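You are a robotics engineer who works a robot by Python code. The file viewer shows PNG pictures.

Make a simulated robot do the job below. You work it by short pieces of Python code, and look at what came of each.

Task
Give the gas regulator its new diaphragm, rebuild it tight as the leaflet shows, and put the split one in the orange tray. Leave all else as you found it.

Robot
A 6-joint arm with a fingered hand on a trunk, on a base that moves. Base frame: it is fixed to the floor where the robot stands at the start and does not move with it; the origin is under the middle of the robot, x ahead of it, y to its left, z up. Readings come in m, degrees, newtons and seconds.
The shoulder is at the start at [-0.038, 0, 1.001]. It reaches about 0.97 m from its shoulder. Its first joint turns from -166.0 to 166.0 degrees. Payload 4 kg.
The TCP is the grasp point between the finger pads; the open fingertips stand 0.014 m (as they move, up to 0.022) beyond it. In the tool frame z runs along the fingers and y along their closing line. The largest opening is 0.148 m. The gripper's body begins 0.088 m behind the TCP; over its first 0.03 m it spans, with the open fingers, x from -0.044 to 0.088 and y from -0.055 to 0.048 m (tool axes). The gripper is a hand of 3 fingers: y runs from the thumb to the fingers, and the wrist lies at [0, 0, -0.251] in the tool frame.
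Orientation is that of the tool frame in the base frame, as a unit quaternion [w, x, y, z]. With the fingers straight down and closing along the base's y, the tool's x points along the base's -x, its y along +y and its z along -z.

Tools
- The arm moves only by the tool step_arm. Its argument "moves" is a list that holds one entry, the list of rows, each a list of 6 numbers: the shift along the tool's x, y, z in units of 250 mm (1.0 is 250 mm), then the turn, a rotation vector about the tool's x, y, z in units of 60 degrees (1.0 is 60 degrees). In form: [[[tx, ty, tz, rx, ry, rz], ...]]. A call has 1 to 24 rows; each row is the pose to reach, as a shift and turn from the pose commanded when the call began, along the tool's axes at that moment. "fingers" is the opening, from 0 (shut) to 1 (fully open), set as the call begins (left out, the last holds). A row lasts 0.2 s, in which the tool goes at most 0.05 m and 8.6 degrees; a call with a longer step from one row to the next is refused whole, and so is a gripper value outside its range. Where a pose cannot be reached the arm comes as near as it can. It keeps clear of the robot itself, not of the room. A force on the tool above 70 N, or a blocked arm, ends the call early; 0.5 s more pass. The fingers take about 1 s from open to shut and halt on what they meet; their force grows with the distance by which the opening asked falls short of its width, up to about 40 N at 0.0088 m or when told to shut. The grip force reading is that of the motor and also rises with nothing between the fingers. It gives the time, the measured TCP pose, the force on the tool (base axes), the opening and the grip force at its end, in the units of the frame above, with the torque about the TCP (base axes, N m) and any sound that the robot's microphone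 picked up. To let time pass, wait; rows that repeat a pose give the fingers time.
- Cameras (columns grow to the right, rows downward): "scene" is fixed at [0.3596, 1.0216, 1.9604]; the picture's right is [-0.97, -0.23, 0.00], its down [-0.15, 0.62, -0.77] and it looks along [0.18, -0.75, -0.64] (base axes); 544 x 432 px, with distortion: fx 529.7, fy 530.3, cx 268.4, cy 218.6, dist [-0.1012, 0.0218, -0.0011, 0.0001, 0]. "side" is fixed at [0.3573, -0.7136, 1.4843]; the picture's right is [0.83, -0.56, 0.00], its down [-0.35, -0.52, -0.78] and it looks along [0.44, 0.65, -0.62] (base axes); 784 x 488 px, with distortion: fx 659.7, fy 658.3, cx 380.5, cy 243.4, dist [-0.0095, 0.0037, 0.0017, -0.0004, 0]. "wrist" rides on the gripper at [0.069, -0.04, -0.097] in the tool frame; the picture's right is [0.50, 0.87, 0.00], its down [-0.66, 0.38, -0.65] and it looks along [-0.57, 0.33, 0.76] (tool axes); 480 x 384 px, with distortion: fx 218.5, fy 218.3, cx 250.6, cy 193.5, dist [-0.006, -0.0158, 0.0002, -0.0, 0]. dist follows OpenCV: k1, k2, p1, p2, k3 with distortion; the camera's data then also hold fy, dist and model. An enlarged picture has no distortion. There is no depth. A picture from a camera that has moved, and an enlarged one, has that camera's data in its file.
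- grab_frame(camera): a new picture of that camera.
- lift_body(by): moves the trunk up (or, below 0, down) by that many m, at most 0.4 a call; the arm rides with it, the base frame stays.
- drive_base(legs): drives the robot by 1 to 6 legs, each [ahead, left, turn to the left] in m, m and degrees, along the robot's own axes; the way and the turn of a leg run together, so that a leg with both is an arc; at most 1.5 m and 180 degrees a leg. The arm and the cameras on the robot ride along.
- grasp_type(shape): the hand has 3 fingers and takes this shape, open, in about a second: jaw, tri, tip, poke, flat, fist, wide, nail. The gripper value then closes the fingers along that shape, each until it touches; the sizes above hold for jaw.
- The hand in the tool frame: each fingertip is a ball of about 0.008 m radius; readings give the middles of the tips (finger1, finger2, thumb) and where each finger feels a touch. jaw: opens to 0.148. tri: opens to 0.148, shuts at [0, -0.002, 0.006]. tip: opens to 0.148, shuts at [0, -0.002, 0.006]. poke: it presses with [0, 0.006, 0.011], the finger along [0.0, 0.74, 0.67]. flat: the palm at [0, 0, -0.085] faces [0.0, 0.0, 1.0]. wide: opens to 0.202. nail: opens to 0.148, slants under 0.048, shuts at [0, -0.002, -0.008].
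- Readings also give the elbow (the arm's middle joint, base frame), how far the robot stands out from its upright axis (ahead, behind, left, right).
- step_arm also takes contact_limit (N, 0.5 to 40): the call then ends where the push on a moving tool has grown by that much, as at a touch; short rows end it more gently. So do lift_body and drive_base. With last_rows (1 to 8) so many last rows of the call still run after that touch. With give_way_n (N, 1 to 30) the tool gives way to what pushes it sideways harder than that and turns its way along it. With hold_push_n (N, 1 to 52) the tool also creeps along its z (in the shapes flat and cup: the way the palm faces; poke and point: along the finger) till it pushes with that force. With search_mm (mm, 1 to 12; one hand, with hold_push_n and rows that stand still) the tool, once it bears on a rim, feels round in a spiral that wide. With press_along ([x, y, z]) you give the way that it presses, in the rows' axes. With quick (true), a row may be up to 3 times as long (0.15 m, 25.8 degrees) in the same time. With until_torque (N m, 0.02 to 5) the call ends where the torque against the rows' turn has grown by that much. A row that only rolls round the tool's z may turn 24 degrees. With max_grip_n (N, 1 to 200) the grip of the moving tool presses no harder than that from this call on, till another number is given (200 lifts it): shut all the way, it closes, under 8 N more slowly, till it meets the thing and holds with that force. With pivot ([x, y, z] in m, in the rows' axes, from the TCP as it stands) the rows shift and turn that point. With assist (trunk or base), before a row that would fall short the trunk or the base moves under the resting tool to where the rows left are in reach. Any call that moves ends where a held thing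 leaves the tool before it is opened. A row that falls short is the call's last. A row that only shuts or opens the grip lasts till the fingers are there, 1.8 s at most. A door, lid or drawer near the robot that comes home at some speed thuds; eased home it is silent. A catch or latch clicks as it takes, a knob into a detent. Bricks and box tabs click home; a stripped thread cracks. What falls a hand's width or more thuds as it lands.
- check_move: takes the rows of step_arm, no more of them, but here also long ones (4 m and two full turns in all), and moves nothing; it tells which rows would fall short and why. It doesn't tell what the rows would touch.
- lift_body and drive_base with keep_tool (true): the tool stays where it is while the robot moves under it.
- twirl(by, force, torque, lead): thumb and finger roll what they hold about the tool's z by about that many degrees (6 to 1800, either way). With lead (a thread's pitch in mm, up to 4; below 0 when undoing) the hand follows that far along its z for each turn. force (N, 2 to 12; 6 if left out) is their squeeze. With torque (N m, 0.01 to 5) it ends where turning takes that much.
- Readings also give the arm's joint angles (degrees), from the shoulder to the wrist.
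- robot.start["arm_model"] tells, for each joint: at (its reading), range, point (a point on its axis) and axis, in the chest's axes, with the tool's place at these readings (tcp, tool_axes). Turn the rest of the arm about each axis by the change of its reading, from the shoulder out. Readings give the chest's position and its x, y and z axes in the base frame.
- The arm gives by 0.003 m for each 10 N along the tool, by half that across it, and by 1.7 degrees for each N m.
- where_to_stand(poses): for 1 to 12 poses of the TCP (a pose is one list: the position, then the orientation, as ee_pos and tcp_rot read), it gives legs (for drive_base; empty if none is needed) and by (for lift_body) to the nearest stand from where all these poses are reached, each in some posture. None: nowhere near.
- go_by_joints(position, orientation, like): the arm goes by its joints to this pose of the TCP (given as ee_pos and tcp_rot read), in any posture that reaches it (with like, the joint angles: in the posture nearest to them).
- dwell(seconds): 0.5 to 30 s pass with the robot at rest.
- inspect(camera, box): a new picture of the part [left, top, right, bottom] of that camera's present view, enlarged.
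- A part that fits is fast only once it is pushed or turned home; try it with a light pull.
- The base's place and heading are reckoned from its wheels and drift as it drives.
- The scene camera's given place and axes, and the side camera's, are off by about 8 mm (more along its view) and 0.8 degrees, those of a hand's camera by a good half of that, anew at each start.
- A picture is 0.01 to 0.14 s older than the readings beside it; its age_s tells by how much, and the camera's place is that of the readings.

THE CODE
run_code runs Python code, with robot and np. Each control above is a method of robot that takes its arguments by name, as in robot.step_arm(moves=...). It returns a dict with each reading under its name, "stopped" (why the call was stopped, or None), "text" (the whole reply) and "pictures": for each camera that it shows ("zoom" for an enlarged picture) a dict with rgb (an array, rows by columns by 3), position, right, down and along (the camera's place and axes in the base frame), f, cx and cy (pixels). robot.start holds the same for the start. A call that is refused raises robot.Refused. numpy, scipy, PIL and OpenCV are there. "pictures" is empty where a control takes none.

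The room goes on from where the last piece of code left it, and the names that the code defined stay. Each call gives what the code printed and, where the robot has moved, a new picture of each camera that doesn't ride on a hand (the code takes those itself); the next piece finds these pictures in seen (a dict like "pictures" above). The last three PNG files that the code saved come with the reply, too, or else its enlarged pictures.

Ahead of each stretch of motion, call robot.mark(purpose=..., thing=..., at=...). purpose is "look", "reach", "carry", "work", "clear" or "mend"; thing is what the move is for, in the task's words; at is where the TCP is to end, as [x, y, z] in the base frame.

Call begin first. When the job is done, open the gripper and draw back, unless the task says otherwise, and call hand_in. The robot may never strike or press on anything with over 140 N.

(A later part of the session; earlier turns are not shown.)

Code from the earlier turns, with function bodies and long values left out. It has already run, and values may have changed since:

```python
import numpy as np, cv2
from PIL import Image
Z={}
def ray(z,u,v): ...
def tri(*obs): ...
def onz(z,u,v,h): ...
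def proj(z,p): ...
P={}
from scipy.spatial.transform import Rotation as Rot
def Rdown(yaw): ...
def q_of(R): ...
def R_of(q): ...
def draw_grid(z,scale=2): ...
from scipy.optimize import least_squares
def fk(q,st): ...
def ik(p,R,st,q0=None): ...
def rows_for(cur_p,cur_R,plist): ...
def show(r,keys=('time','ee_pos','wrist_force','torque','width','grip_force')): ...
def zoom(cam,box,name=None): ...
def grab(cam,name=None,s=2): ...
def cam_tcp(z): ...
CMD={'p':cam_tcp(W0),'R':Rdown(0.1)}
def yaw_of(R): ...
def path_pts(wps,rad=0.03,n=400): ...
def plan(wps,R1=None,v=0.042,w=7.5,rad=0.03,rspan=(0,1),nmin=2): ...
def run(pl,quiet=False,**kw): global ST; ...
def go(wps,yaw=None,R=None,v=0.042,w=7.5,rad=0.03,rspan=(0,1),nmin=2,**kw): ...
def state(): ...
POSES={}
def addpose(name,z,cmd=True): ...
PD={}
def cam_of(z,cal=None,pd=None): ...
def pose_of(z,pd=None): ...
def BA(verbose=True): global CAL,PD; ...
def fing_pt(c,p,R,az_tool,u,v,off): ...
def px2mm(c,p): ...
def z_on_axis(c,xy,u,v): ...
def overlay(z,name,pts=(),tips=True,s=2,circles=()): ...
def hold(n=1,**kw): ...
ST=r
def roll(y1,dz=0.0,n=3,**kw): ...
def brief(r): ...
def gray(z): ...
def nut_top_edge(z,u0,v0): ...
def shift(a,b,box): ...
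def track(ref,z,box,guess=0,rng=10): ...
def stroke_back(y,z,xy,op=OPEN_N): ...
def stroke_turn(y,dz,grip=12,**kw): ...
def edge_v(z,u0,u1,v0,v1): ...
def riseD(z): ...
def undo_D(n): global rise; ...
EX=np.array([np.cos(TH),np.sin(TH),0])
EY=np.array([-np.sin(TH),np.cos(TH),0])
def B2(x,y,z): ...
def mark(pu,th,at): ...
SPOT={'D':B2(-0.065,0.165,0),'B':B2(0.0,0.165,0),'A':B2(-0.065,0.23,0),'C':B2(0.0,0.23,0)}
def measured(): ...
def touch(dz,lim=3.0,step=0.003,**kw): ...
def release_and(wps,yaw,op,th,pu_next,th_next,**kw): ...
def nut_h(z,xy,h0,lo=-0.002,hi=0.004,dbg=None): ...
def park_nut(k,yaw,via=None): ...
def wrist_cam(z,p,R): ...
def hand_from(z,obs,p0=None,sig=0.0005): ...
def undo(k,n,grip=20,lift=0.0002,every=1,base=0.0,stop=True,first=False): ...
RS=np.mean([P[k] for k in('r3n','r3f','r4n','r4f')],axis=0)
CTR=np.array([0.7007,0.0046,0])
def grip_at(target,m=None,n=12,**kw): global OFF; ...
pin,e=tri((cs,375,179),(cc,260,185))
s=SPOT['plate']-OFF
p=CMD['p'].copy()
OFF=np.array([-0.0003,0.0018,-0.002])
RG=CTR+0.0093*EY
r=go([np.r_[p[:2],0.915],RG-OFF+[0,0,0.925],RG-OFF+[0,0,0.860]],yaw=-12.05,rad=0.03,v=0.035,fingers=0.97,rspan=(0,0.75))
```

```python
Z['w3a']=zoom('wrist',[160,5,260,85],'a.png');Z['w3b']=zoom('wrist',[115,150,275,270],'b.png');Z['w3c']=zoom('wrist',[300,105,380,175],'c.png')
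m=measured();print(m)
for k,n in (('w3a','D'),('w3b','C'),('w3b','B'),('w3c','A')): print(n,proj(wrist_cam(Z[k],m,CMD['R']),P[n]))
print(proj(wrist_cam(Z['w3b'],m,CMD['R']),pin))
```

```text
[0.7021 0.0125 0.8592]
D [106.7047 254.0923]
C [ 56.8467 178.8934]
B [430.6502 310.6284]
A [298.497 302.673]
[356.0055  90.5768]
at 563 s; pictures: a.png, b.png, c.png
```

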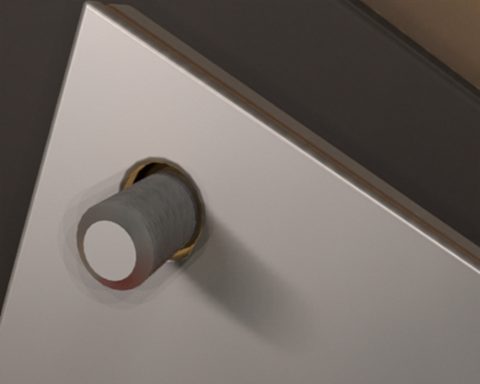

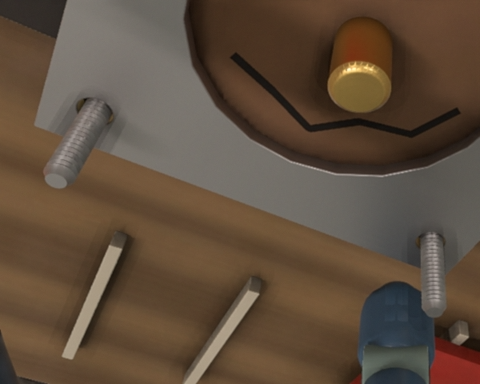

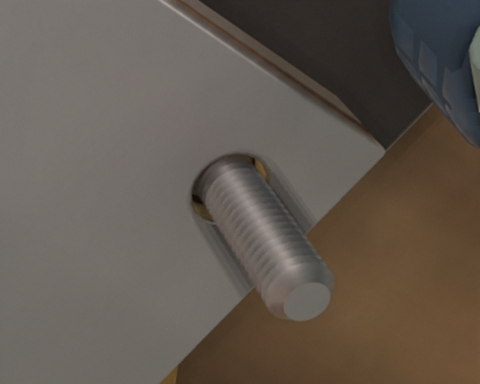

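```python
def pnp(obs,m=None,R0=None,sp=0.0008,sr=0.2,px=1.0):
    m=measured() if m is None else m;R0=CMD['R'] if R0 is None else R0
    def f(d):
        R=Rot.from_rotvec(d[3:])*R0
        return np.r_[d[:3]/sp,d[3:]/np.radians(sr),np.concatenate([(proj(wrist_cam(z,m+d[:3],R),q)-uv)/px for z,q,uv in obs])]
    s=least_squares(f,np.zeros(6),x_scale=0.001);R=Rot.from_rotvec(s.x[3:])*R0
    print('pnp',m+s.x[:3],'ZYX',(R*Rdown(0).inv()).as_euler('ZYX',degrees=True).round(2),'res',s.fun[6:].round(1))
    return m+s.x[:3],R
ob=[(Z['w3a'],P['D'],(110,250.5)),(Z['w3b'],P['C'],(56,181)),(Z['w3b'],P['B'],(434,313)),(Z['w3c'],P['A'],(306.5,301)),(Z['w3b'],pin,(358.5,91.5))]
h,Rh=pnp(ob,m)
POSES['p3']=(m,Rdown(-12.2))
for k in('w3a','w3b','w3c','s14','c14'): Z[k]['pose']='p3'
PD['p3']=np.r_[h-m,(Rh*Rdown(-12.2).inv()).as_rotvec()]
overlay(Z['s14'],'a.png',s=1.5);overlay(Z['c14'],'b.png')
```

```text
pnp [0.7025 0.0122 0.8586] ZYX [-12.1    0.24   0.08] res [-0.2 -0.1  1.   0.  -0.9 -0.5  0.2  0.4 -0.3 -0.2]
at 563 s; pictures: a.png, b.png
```

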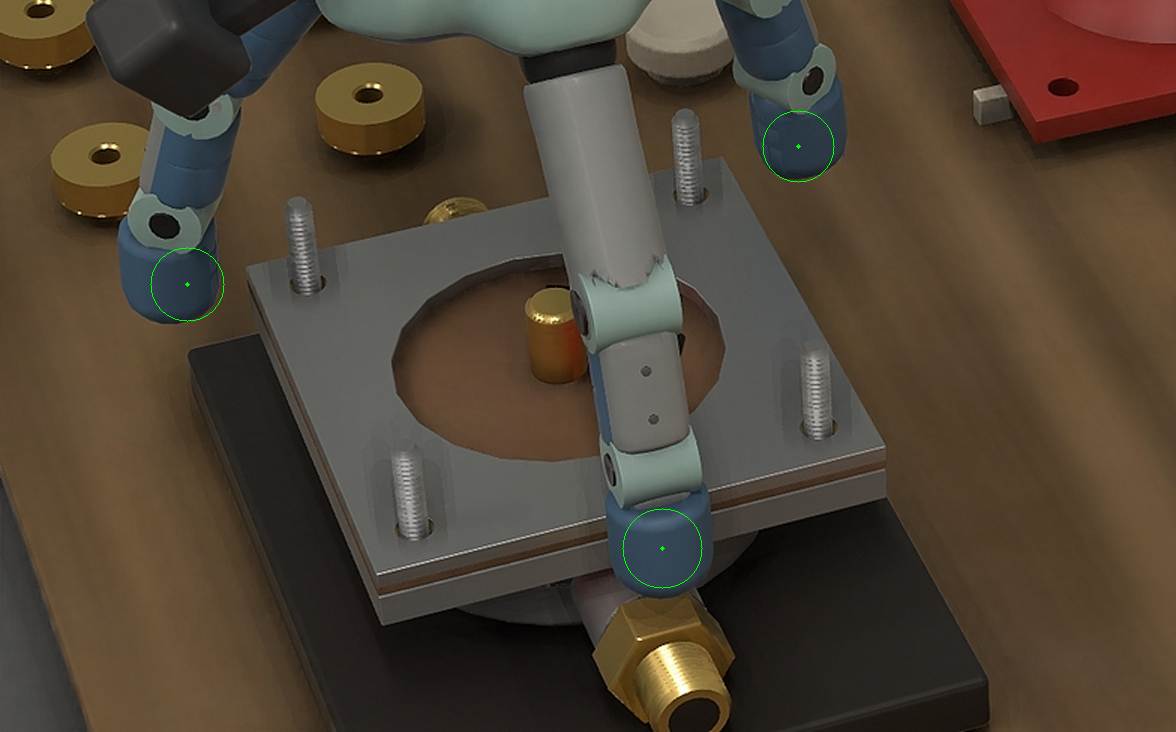

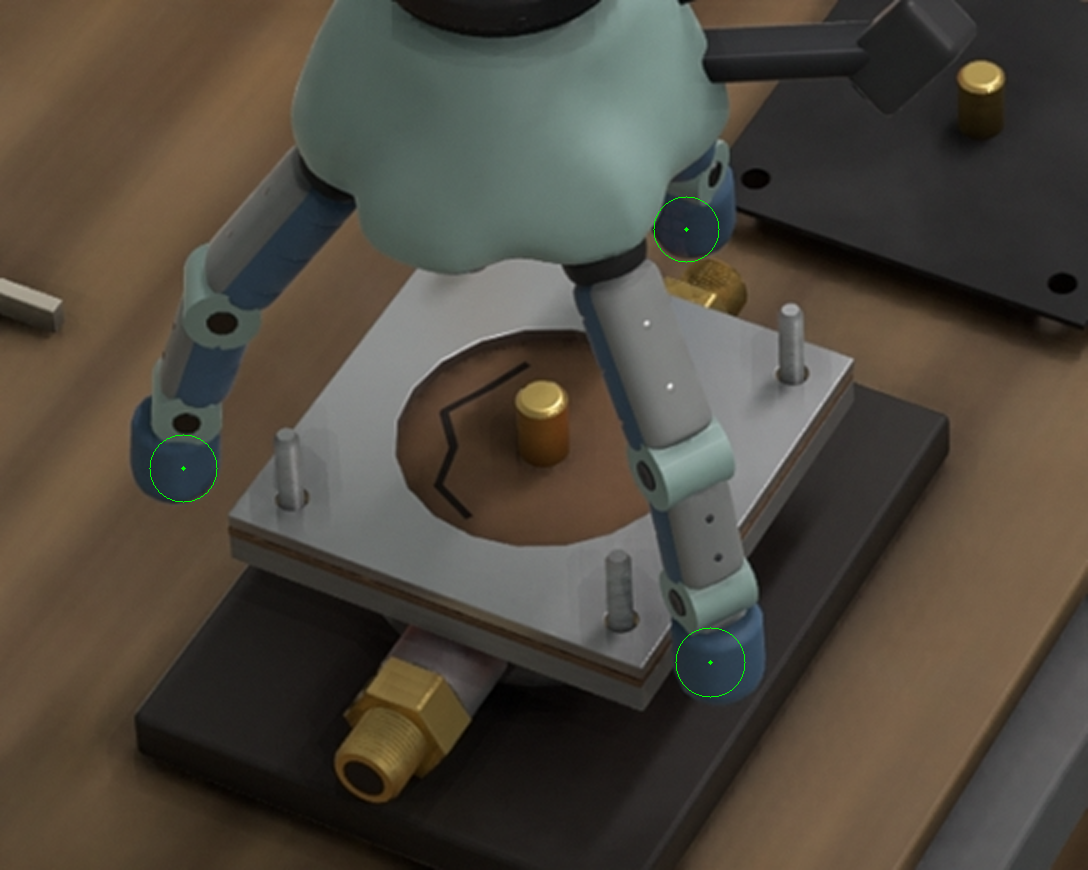

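```python
OFF=h-CMD['p'];t=RG+[0,0,0.8557]-OFF
r=run([(t,CMD['R']),(t,CMD['R'])],fingers=0.90)
mark('carry','clamp ring of the gas regulator',RS*[1,1,0]+0.0093*EY+[0,0,0.81])
r=hold(1,fingers=0.0,max_grip_n=16);print(r['fingertips'],measured())
Z['s15']=zoom('side',[240,205,371,300],'b.png');Z['c15']=zoom('scene',[200,255,270,312],'c.png');grab('wrist','a.png');
```

```text
time 564.0 | ee_pos [0.7035, 0.0131, 0.8575] | wrist_force [-0.6, 0.2, 0.4] | torque [-0.01, 0.03, 0.02] | width 0.1343 | grip_force 0.1 | zyx [-12.4    0.11  -0.01] | stopped None
    touch : [[0.0542, 0.035, 0.0095], None, None]
    joints allow a turn about the tool's z of : [240.0, -90.0]
time 564.9 | ee_pos [0.702, 0.012, 0.8612] | wrist_force [-1.7, -0.7, 12.6] | torque [0.13, -0.03, 0.01] | width 0.1131 | grip_force 14.6 | zyx [-12.06  -0.11   0.01] | stopped None
    mean force : [-0.19, -0.34, 6.04]
    touch : [[0.054, 0.0299, 0.0151], [-0.0532, 0.0304, 0.0148], [0.0009, -0.06, 0.0139]]
    joints allow a turn about the tool's z of : [240.0, -90.0]
[[0.0527, 0.0273, 0.0069], [-0.0526, 0.0271, 0.0082], [0.0003, -0.0583, 0.0074]] [0.7025 0.0127 0.8623]
at 565 s; pictures: scene, side, b.png, c.png, a.png
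```

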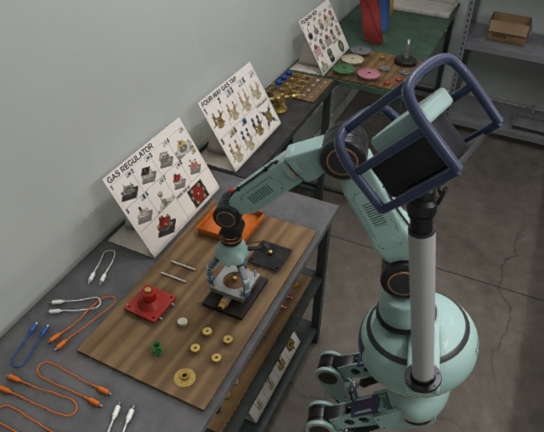

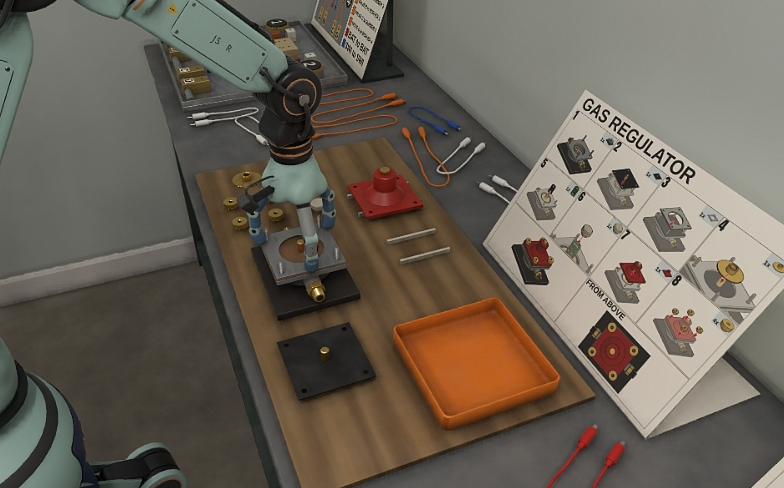

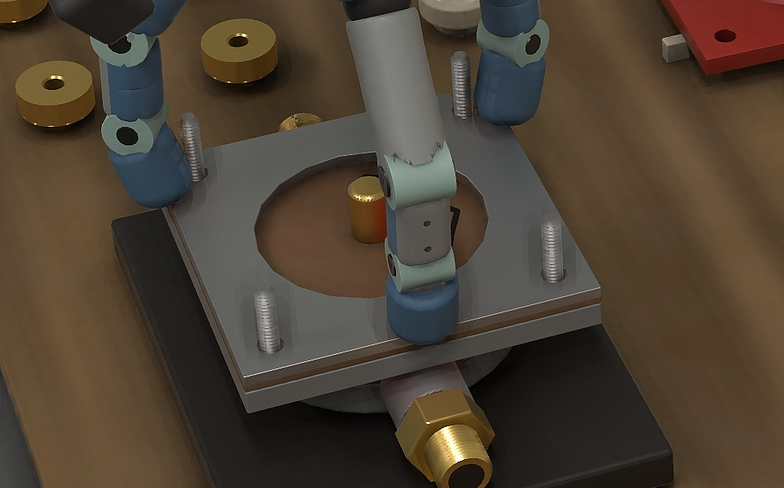

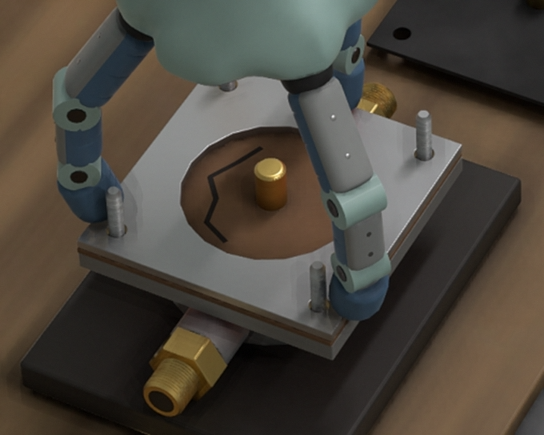

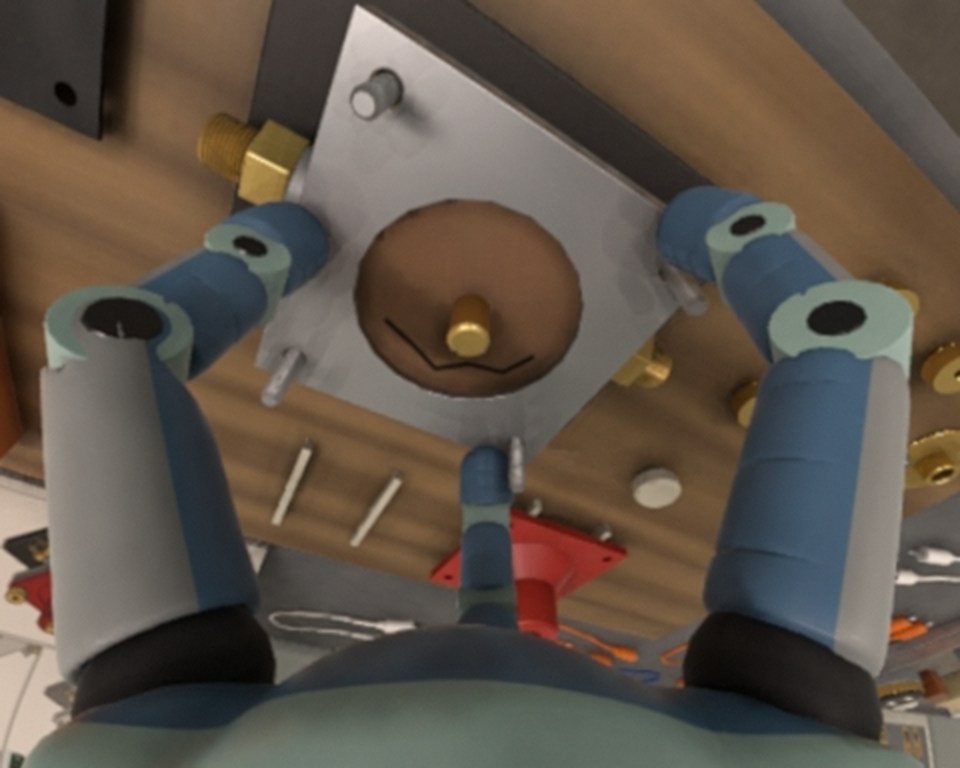

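```python
mark('mend','clamp ring of the gas regulator',RG+[0,0,0.8545])
p=CMD['p'].copy()
r=run([(p+[0,0,0.001],CMD['R']),(p+[0,0,0.001],CMD['R']),(p+[0,0,0.0],CMD['R']),(p+[-0.0004,0.0005,-0.002],CMD['R'])],fingers=0.94)
WB={'w3a':[160,5,260,85],'w3b':[115,150,275,270],'w3c':[300,105,380,175]}
def match_pt(ref,uv,z,guess,hw=16,rng=22):
    u,v=int(round(uv[0])),int(round(uv[1]));A=gray(ref)[v-hw:v+hw+1,u-hw:u+hw+1]
    gu,gv=int(round(guess[0])),int(round(guess[1]));G=cv2.copyMakeBorder(gray(z),60,60,60,60,cv2.BORDER_REPLICATE)
    B=G[60+gv-hw-rng:60+gv+hw+rng+1,60+gu-hw-rng:60+gu+hw+rng+1]
    m=cv2.matchTemplate(B,A,cv2.TM_CCOEFF_NORMED);j,i=np.unravel_index(m.argmax(),m.shape)
    f=lambda l,c,r:0.5*(l-r)/(l-2*c+r)
    di=f(*m[j,i-1:i+2]) if 0<i<2*rng else 0;dj=f(*m[j-1:j+2,i]) if 0<j<2*rng else 0
    return np.array([gu-rng+i+di+uv[0]-u,gv-rng+j+dj+uv[1]-v]),round(float(m.max()),2)
def stud_pnp(use=('D','C','B','A')):
    m=measured();zz={k:zoom('wrist',b) for k,b in WB.items()};o=[]
    for k,n,uv,hw in (('w3a','D',(110,250.5),34),('w3b','C',(56,181),13),('w3b','B',(434,313),11),('w3c','A',(306.5,301),26)):
        if n not in use: continue
        g=proj(wrist_cam(zz[k],m,CMD['R']),P[n]);q,s=match_pt(Z[k],uv,zz[k],g,hw);print(n,q.round(1),g.round(1),s)
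        if s>0.75: o.append((zz[k],P[n],q))
    print('readings',m);return pnp(o,m)
h,Rh=stud_pnp();print(ST['fingertips'])
zoom('side',[240,205,371,300],'b.png');
```

```text
time 566.2 | ee_pos [0.7011, 0.0149, 0.8552] | wrist_force [0.4, 0.5, 0.5] | torque [0.01, -0.02, 0.03] | width 0.14 | grip_force 0.0 | zyx [-12.29   0.1   -0.13] | stopped None
    joints allow a turn about the tool's z of : [240.0, -90.0]
D [ 81.9 257.4] [ 72.1 265.4] 0.95
C [ 41.4 194.3] [ 39.7 194.3] 0.95
B [429.3 326.1] [424.2 325.9] 0.97
A [309.5 323.3] [296.2 329.1] 0.98
readings [0.7015 0.014  0.8551]
pnp [0.7023 0.0133 0.8548] ZYX [-12.09   0.19   0.11] res [-0.3 -0.2  1.1  0.1 -0.8 -0.2 -0.   0.4]
[[0.0666, 0.039, 0.0063], [-0.0673, 0.0388, 0.0059], [-0.0004, -0.0781, 0.007]]
at 566 s; pictures: scene, side, b.png
```

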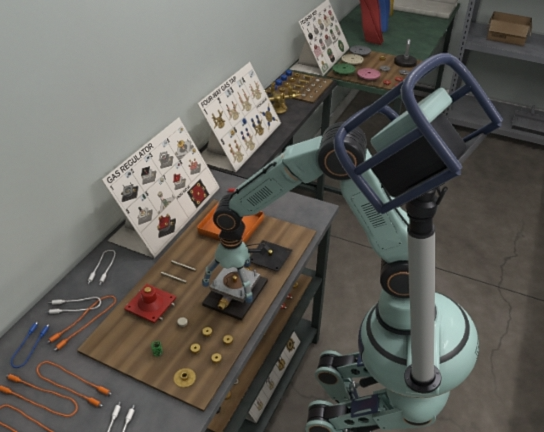

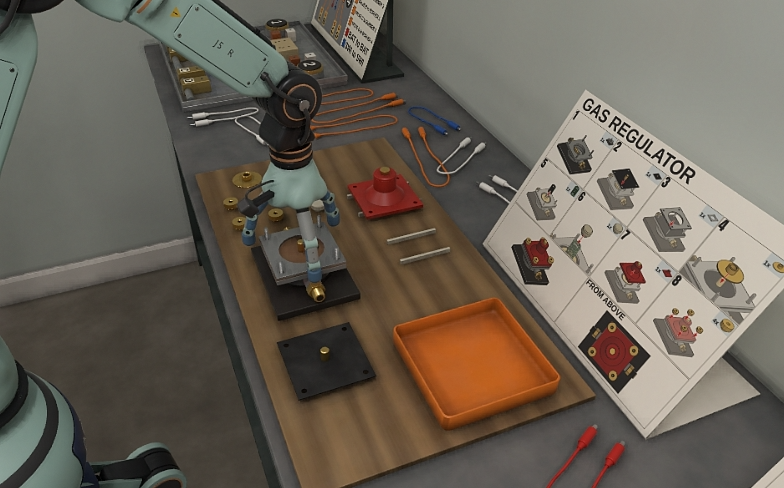

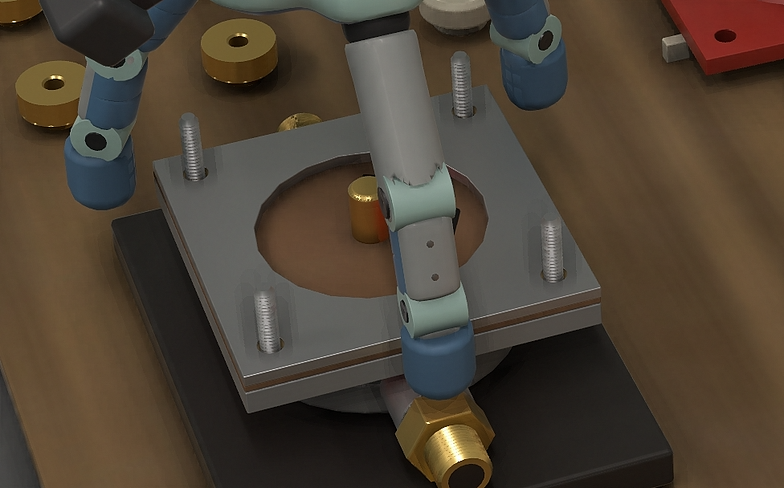

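```python
p=CMD['p']+[0.0003,0.0003,-0.0007]
r=run([(p,CMD['R']),(p,CMD['R'])],fingers=0.0,max_grip_n=7.5)
if r['grip_force']<4: r=hold(1,fingers=0.0)
print(r['fingertips'],measured())
Z['s15']=zoom('side',[240,205,371,300],'b.png');Z['c15']=zoom('scene',[200,255,270,312],'c.png');grab('wrist','a.png');
```

```text
time 567.7 | ee_pos [0.7007, 0.0153, 0.8555] | wrist_force [0.1, -0.4, 0.7] | torque [-0.03, -0.01, -0.04] | width 0.1216 | grip_force 7.8 | zyx [-12.29   0.1   -0.13] | stopped None
    touch : [[0.0523, 0.0315, 0.0072], [-0.0548, 0.0326, 0.007], [-0.0003, -0.0624, 0.0068]]
    joints allow a turn about the tool's z of : [240.0, -90.0]
[[0.058, 0.0322, 0.0057], [-0.0609, 0.0338, 0.0058], [0.0008, -0.0685, 0.0063]] [0.7008 0.0143 0.8554]
at 568 s; pictures: scene, side, b.png, c.png, a.png
```

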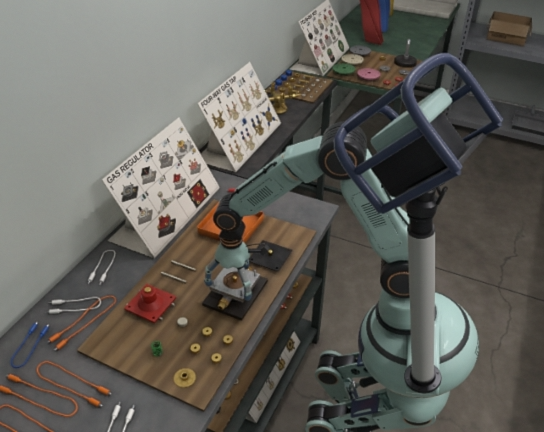

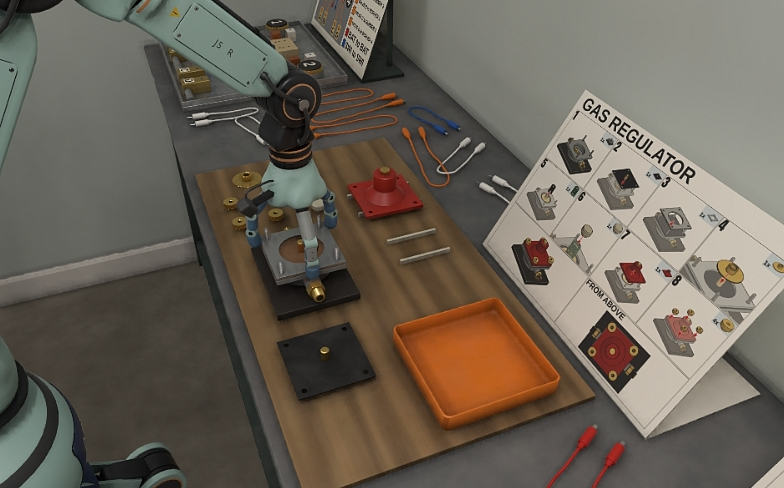

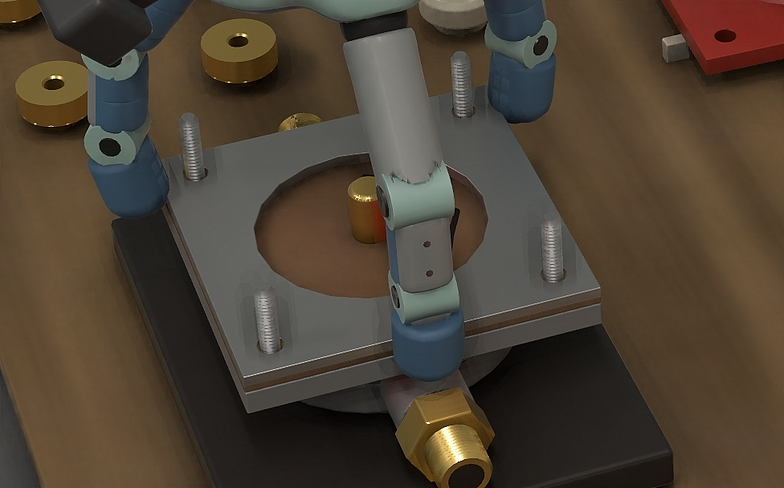

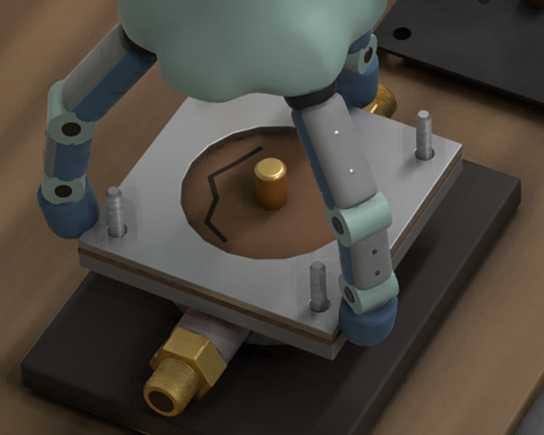

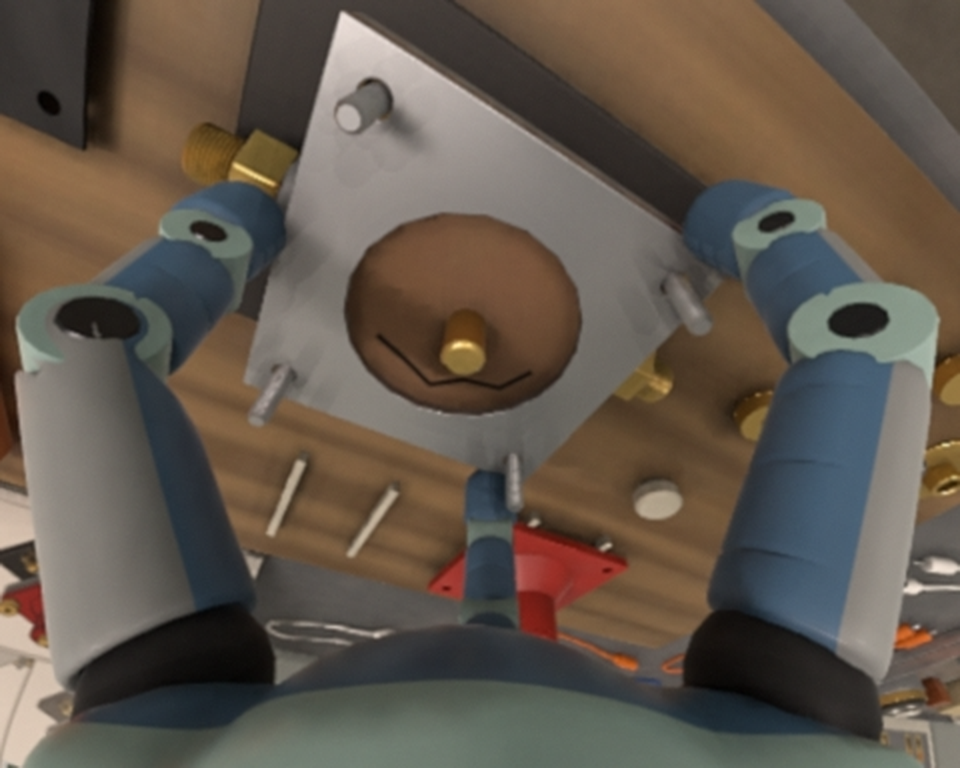

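```python
mark('carry','clamp ring of the gas regulator',RS*[1,1,0]+0.0093*EY+[0,0,0.81])
RING0={'cmd':CMD['p'].copy(),'w':grab('wrist')}
p=CMD['p'].copy()
r=run([(p+[0,0,d],CMD['R']) for d in (0.001,0.003,0.0055,0.008)]);print(r['fingertips'])
zoom('side',[240,205,371,300],'b.png');zoom('scene',[200,255,270,312],'c.png');
```

```text
time 569.0 | ee_pos [0.7024, 0.0161, 0.8632] | wrist_force [1.5, 1.2, 2.1] | torque [0.01, 0.01, 0.01] | width 0.1107 | grip_force 7.6 | zyx [-12.29  -0.01  -0.11] | stopped None
    touch : [[0.0532, 0.0347, 0.015], [-0.0556, 0.0349, 0.0155], [0.0006, -0.0611, 0.0133]]
    joints allow a turn about the tool's z of : [240.0, -90.0]
[[0.0522, 0.0288, 0.0066], [-0.0549, 0.03, 0.0071], [0.0006, -0.0605, 0.0076]]
at 569 s; pictures: scene, side, b.png, c.png
```

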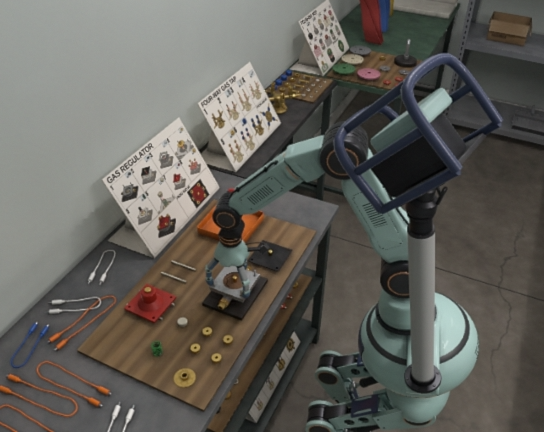

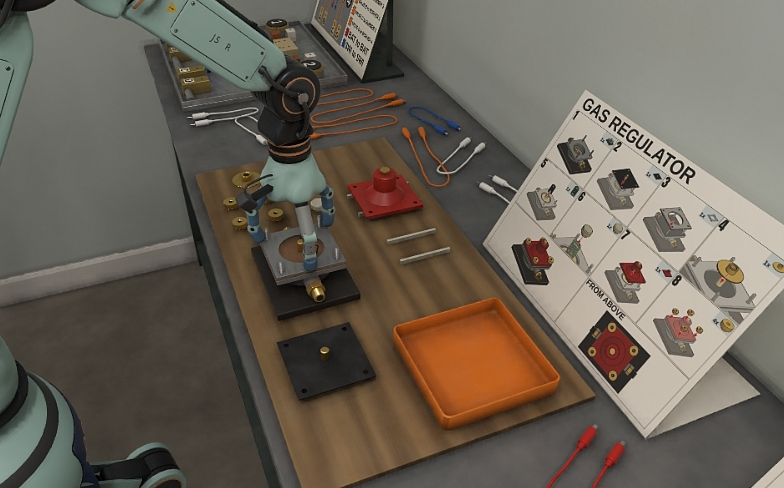

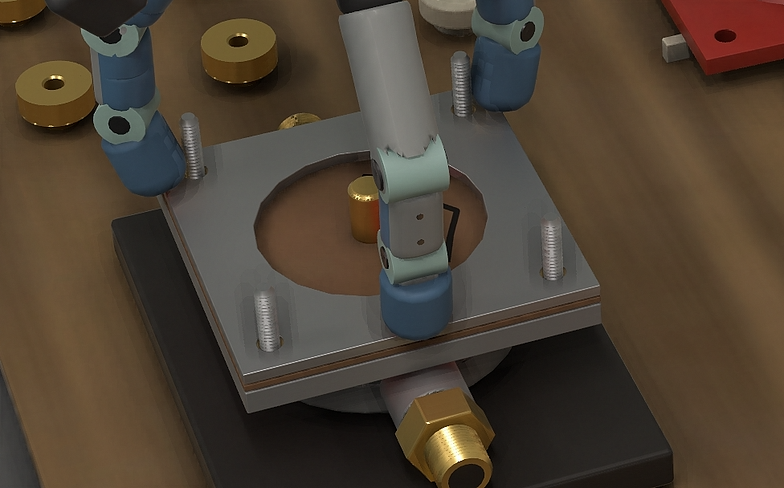

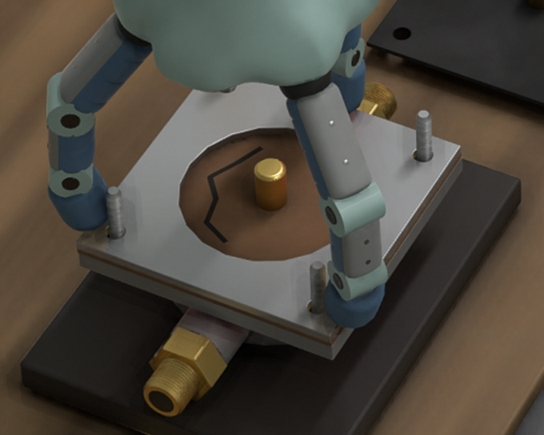

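```python
mark('mend','clamp ring of the gas regulator',RG+[0,0,0.8533])
p=CMD['p'].copy();t=RING0['cmd']+[0.0004,-0.0002,-0.0012]
r=run([(p,CMD['R']),(p+[0,0,0.0002],CMD['R']),(p+(t-p)*0.4,CMD['R']),(p+(t-p)*0.8,CMD['R']),(t,CMD['R'])],fingers=0.94)
h,Rh=stud_pnp();print(RG,ST['fingertips'])
```

```text
time 571.0 | ee_pos [0.7042, 0.0153, 0.8532] | wrist_force [-0.7, 0.7, 0.5] | torque [0.0, -0.02, 0.0] | width 0.1381 | grip_force 0.2 | zyx [-12.29   0.1   -0.13] | stopped None
    joints allow a turn about the tool's z of : [240.0, -90.0]
D [ 61.7 232.6] [ 50.7 234. ] 0.86
C [ 31.4 190.9] [ 28.5 191.9] 0.92
B [425.9 325. ] [421.8 326.2] 0.97
A [309.  311.2] [303.  317.2] 0.96
readings [0.7034 0.0152 0.8535]
pnp [0.7036 0.0146 0.8539] ZYX [-12.1    0.2    0.13] res [-0.3 -0.5  1.3  0.4 -0.8 -0.3 -0.1  0.6]
[0.7026 0.0137 0.    ] [[0.0671, 0.0397, 0.0055], [-0.0663, 0.0393, 0.0066], [-0.0002, -0.0771, 0.0055]]
at 571 s; pictures: scene, side, 678_zoom.png, 679_zoom.png, 680_zoom.png
```

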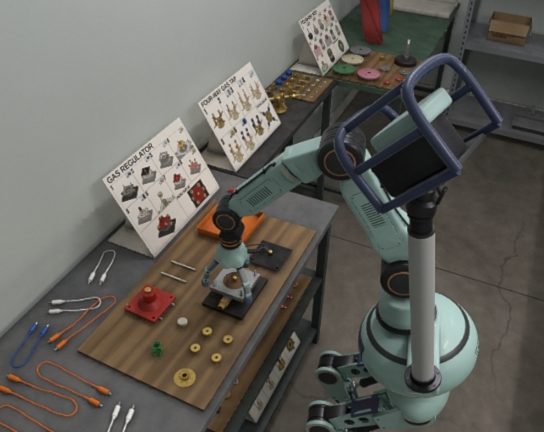

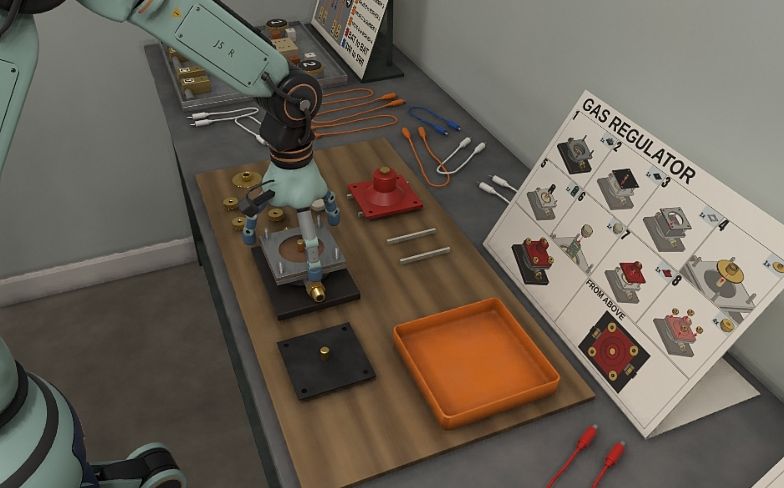

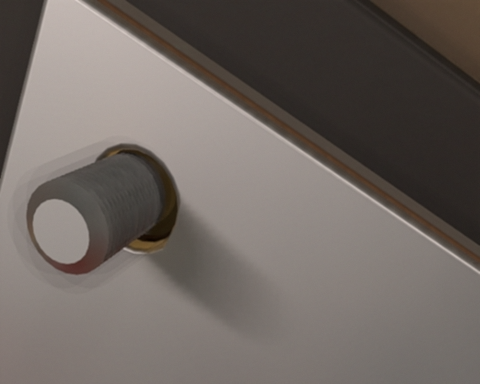

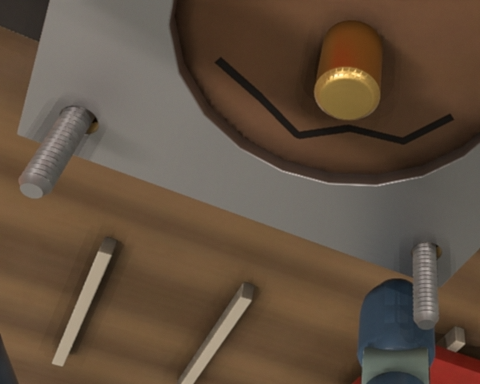

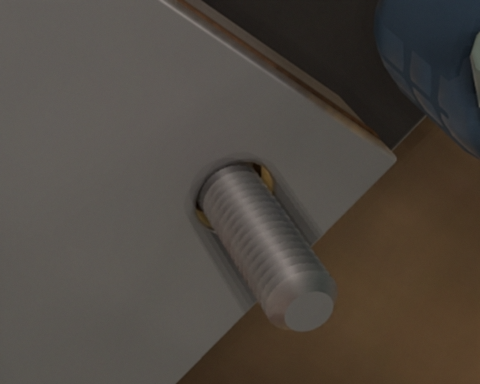

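```python
p=CMD['p']+[-0.0008,-0.0005,-0.0008]
r=run([(p,CMD['R']),(p,CMD['R'])],fingers=0.0,max_grip_n=20)
r=hold(2)
print(r['fingertips'],measured())
h,Rh=stud_pnp(('D','C','A'))
zoom('side',[240,205,371,300],'b.png');zoom('scene',[200,255,270,312],'c.png');
```

```text
time 571.9 | ee_pos [0.7025, 0.0166, 0.8527] | wrist_force [0.9, 0.3, 0.0] | torque [0.0, 0.03, 0.02] | width 0.1235 | grip_force 6.4 | zyx [-12.17   0.13   0.1 ] | stopped None
    touch : [[0.0531, 0.035, 0.0056], [-0.0554, 0.0357, 0.0055], [0.0, -0.0632, 0.0059]]
    joints allow a turn about the tool's z of : [240.0, -90.0]
time 572.7 | ee_pos [0.7009, 0.0119, 0.853] | wrist_force [-1.1, -5.0, 2.6] | torque [-0.15, 0.05, 0.01] | width 0.1168 | grip_force 20.4 | zyx [-12.4    0.09  -0.24] | stopped None
    mean force : [-0.21, -2.57, 1.32]
    touch : [[0.0539, 0.0283, 0.0075], [-0.0534, 0.0298, 0.0064], [-0.0006, -0.0615, 0.0066]]
    joints allow a turn about the tool's z of : [240.0, -90.0]
[[0.0583, 0.0295, 0.0064], [-0.0586, 0.0286, 0.0059], [-0.0001, -0.0658, 0.0068]] [0.7014 0.0122 0.8531]
D [ 91.9 264. ] [ 89.3 279.6] 0.93
C [ 45.5 199.5] [ 45.2 204.1] 0.94
A [326.6 333.4] [321.6 347.6] 0.96
readings [0.7014 0.0122 0.8531]
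pnp [0.7024 0.0122 0.8536] ZYX [-12.11   0.1    0.09] res [-0.1 -0.3  0.6  0.1 -0.2  0.4]
at 573 s; pictures: scene, side, b.png, c.png
```

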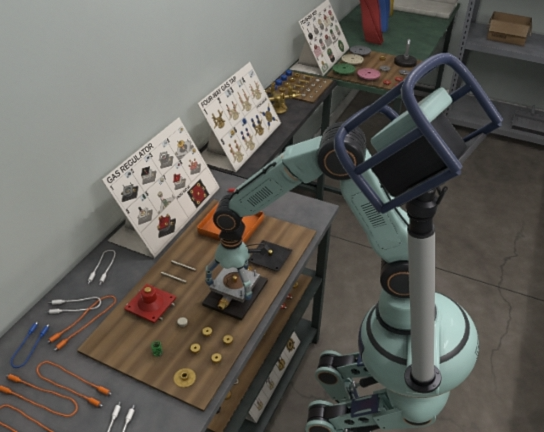

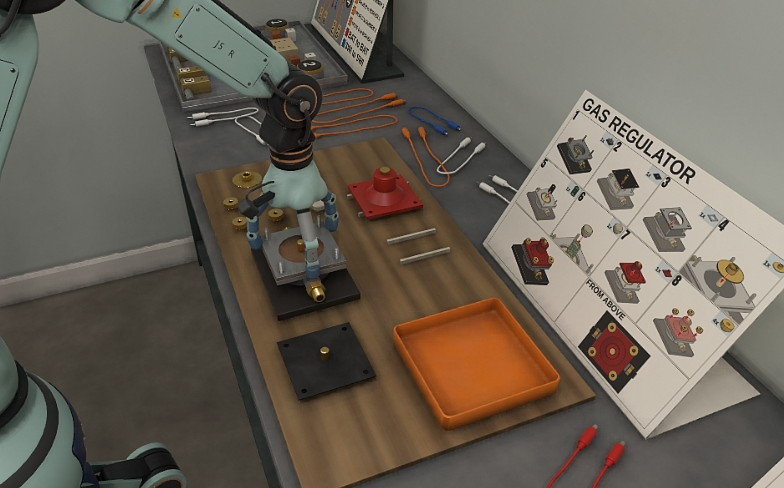

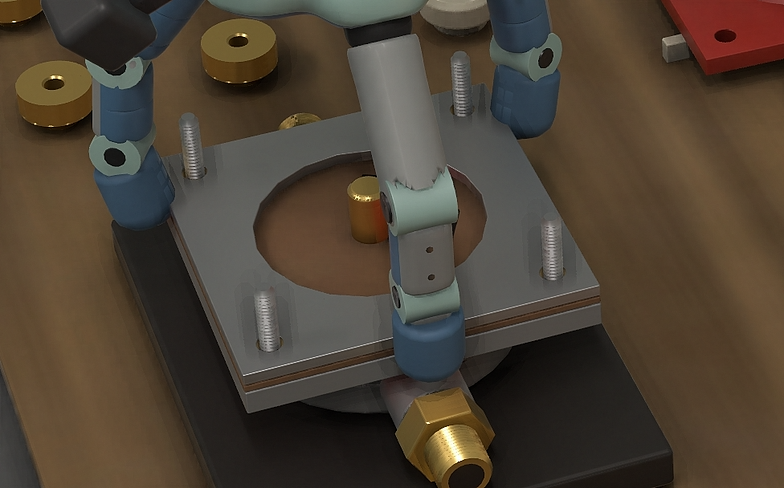

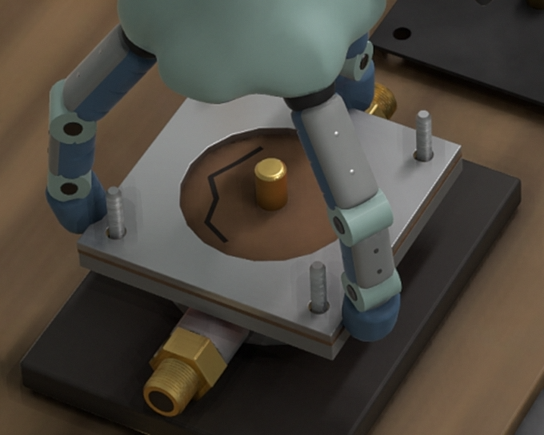

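```python
ED=-(EX+EY)/np.sqrt(2);RG2=CTR+0.0005*EY+0.0117*ED
mark('mend','clamp ring of the gas regulator',RG2+[0,0,0.8535])
OFF=np.array([0.7028,0.014,0.8533])-CMD['p'];print(OFF)
p=CMD['p'].copy();t=RG2-OFF
run([(p,CMD['R']),(p+[0,0,0.001],CMD['R']),(p+[0,0,0.006],CMD['R']),(p+[0,0,0.016],CMD['R'])],fingers=0.97,quiet=True)
r=go([np.r_[p[:2],0.874-OFF[2]],t+[0,0,0.874],t+[0,0,0.8540]],yaw=-57.05,v=0.012,rad=0.008,rspan=(0.03,0.62))
state();grab('wrist','a.png');Z['s16']=zoom('side',[240,205,371,300],'b.png');Z['c16']=zoom('scene',[200,255,270,312],'c.png');
```

```text
[ 0.0002  0.0005 -0.0011]
time 578.3 | ee_pos [0.6908, -0.0013, 0.8523] | wrist_force [0.3, 0.0, -0.7] | torque [0.01, -0.02, 0.03] | width 0.1444 | grip_force 0.1 | zyx [-56.87   0.     0.  ] | stopped None
    joints allow a turn about the tool's z of : [200.0, -140.0]
cmd [ 0.6908 -0.0017  0.8551] cam [ 0.6921 -0.0021  0.8532] ee [ 0.6908 -0.0013  0.8523] fk [0.6907 0.0004 0.8519] yaw cmd -57.05
at 578 s; pictures: scene, side, a.png, b.png, c.png
```

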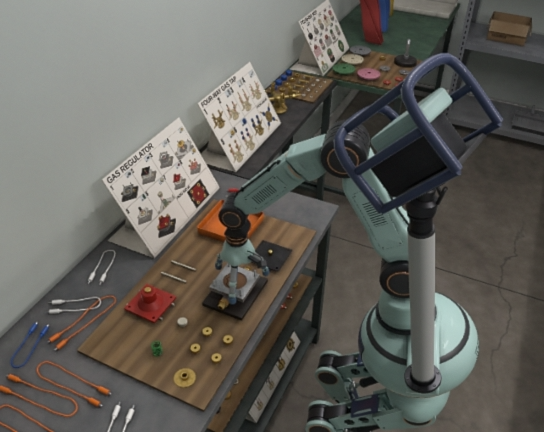

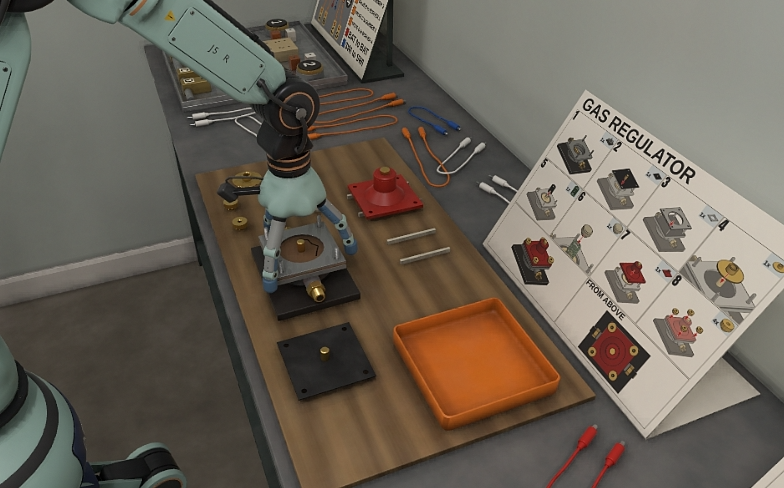

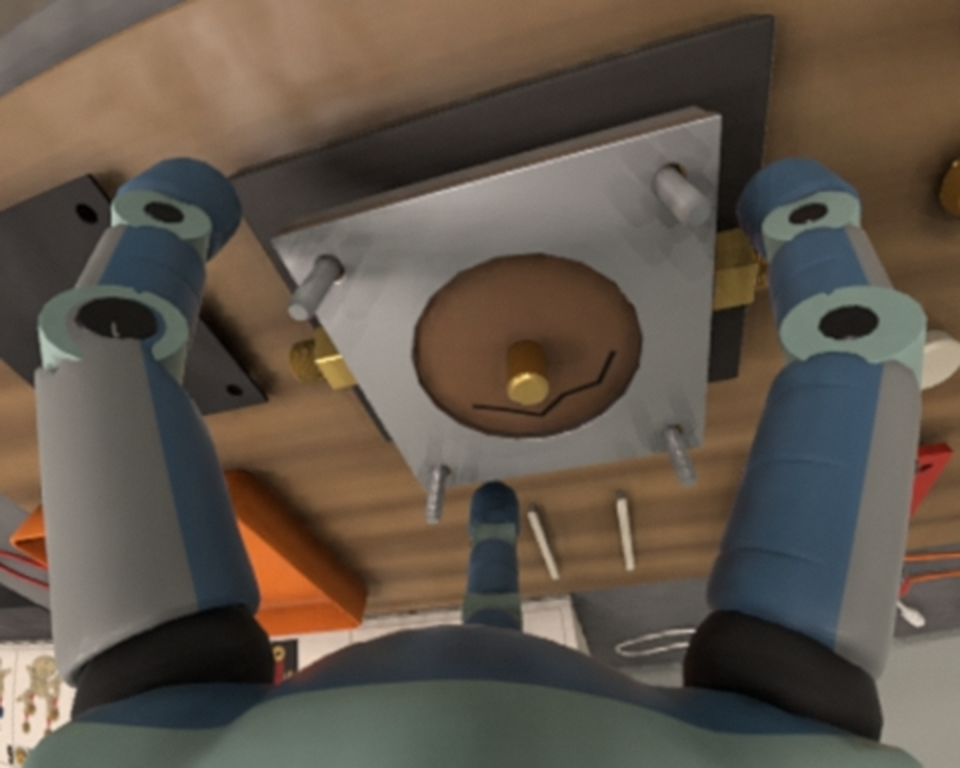

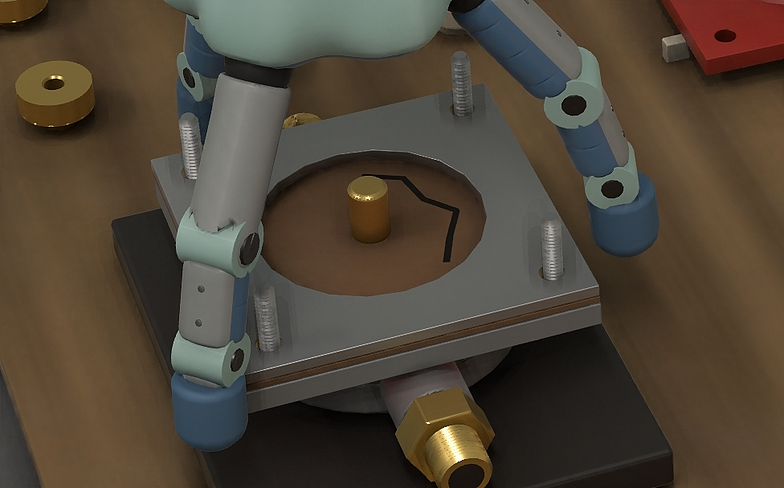

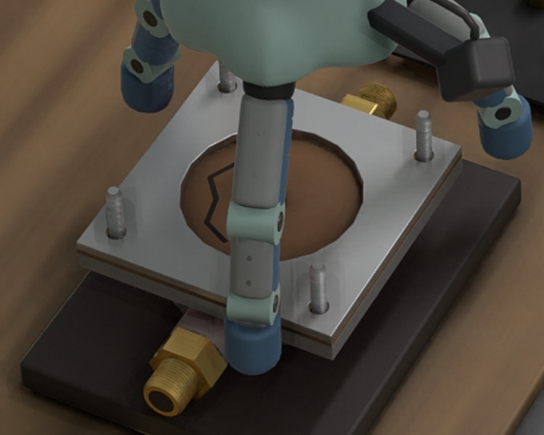

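```python
WB2={'w4a':[120,100,200,170],'w4b':[195,170,365,275],'w4c':[305,45,385,125]}
for (k,b),n in zip(WB2.items(),'abc'): Z[k]=zoom('wrist',b,n+'.png')
m=measured();print(m)
for k,n in (('w4a','D'),('w4b','C'),('w4b','B'),('w4c','A')): print(n,proj(wrist_cam(Z[k],m,CMD['R']),P[n]))
```

```text
[ 0.6912 -0.0012  0.8525]
D [181.3686 313.7075]
C [ 61.8588 298.5769]
B [421.2765 245.8088]
A [251.8165 302.758 ]
at 578 s; pictures: a.png, b.png, c.png
```

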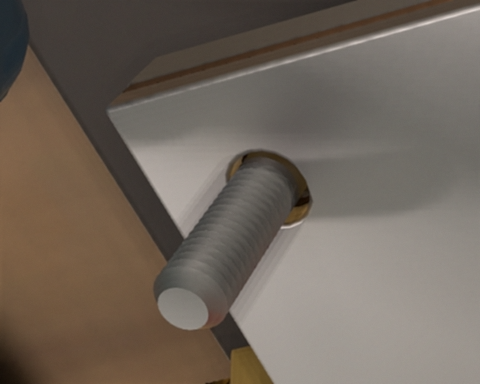

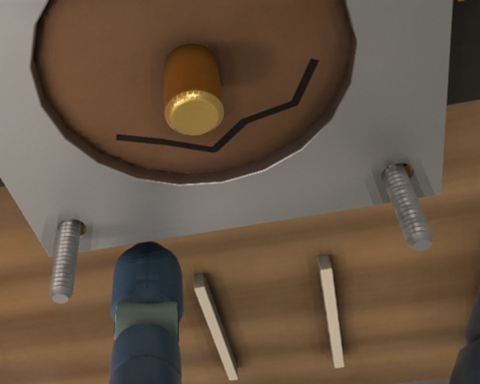

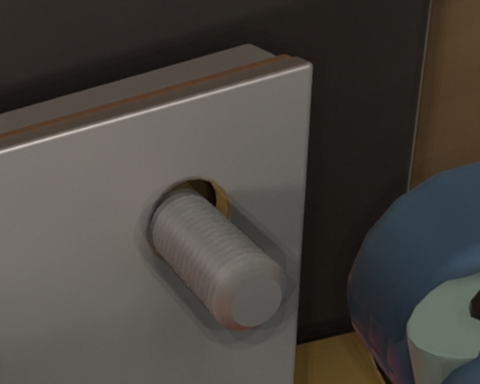

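```python
ST4={'D':('w4a',(183,308.5),28),'C':('w4b',(61,298.5),12),'B':('w4b',(422,244.5),12),'A':('w4c',(256,300),30)}
h,Rh=pnp([(Z[k],P[n],uv) for n,(k,uv,_) in ST4.items()],m)
ZR=0.8486
cor={'D':onz(wrist_cam(Z['w4a'],h,Rh),107,111,ZR),'A':onz(wrist_cam(Z['w4c'],h,Rh),313,65,ZR),'B':onz(wrist_cam(Z['w4b'],h,Rh),441,195,ZR),'C':onz(wrist_cam(Z['w4b'],h,Rh),48,257,ZR)}
for k,q in cor.items(): print(k,q,'tool',Rh.inv().apply(q-h))
print(np.mean(list(cor.values()),axis=0),RG2,ST['fingertips'])
```

```text
pnp [ 0.6914 -0.0015  0.8525] ZYX [-56.88   0.07   0.01] res [-0.1  0.3  0.7 -0.7 -0.3  0.7 -0.1 -0.3]
D [ 0.6374 -0.0364  0.8486] tool [ 0.0002 -0.0643  0.0039]
A [0.6601 0.0698 0.8486] tool [0.0768 0.0127 0.004 ]
B [0.7666 0.047  0.8486] tool [-0.0005  0.0895  0.0039]
C [ 0.7435 -0.0599  0.8486] tool [-0.0774  0.0117  0.0038]
[0.7019 0.0051 0.8486] [ 0.691  -0.0013  0.    ] [[0.0697, 0.0395, 0.006], [-0.0692, 0.0393, 0.006], [-0.0004, -0.0804, 0.0062]]
at 578 s; pictures: none, as the robot has not moved
```

```python
p=CMD['p']+[0.0002,0.0002,0.0008]
r=run([(p,CMD['R']),(p,CMD['R'])],fingers=0.0,max_grip_n=16)
r=hold(2)
print(r['fingertips'],measured())
def stud_pnp2(use='DCBA'):
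    m=measured();zz={k:zoom('wrist',b) for k,b in WB2.items()};o=[]
    for n,(k,uv,hw) in ST4.items():
        if n not in use: continue
        g=proj(wrist_cam(zz[k],m,CMD['R']),P[n]);q,s=match_pt(Z[k],uv,zz[k],g,hw);print(n,q.round(1),g.round(1),s)
        if s>0.75: o.append((zz[k],P[n],q))
    print('readings',m);return pnp(o,m)+(zz,)
h,Rh,zz=stud_pnp2()
Image.fromarray(zz['w4a']['rgb']).save('a.png');zoom('side',[240,205,371,300],'b.png');zoom('scene',[200,255,270,312],'c.png');
```

```text
time 580.1 | ee_pos [0.691, 0.0024, 0.8542] | wrist_force [0.1, 4.4, 1.5] | torque [0.07, 0.07, -0.35] | width 0.1248 | grip_force 16.0 | zyx [-57.54   0.1   -0.06] | stopped None
    touch : [[0.0539, 0.0304, 0.0071], [-0.0582, 0.0329, 0.0064], [-0.0034, -0.0646, 0.0069]]
    joints allow a turn about the tool's z of : [200.0, -140.0]
time 580.8 | ee_pos [0.691, 0.0025, 0.8543] | wrist_force [0.6, 4.9, 1.1] | torque [0.07, 0.02, -0.26] | width 0.1243 | grip_force 15.9 | zyx [-57.54   0.2   -0.11] | stopped None
    mean force : [0.43, 4.92, 1.13]
    touch : [[0.0544, 0.0306, 0.0082], [-0.0584, 0.0326, 0.006], [-0.0034, -0.0638, 0.0065]]
    joints allow a turn about the tool's z of : [200.0, -140.0]
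[[0.0583, 0.0334, 0.0075], [-0.0616, 0.036, 0.0058], [-0.0005, -0.0682, 0.0065]] [0.6903 0.0015 0.8546]
D [178.1 315.7] [174.7 320.8] 0.96
C [ 58.7 295.3] [ 55.9 295.4] 0.97
B [411.9 238.9] [407.2 243.5] 0.91
A [216. 305.] [213.3 317.8] 0.87
readings [0.6903 0.0015 0.8546]
pnp [0.6906 0.0008 0.8549] ZYX [-57.4    0.24   0.03] res [-0.2 -0.   0.3 -1.  -0.9  0.7  0.3  0.1]
at 581 s; pictures: scene, side, a.png, b.png, c.png
```

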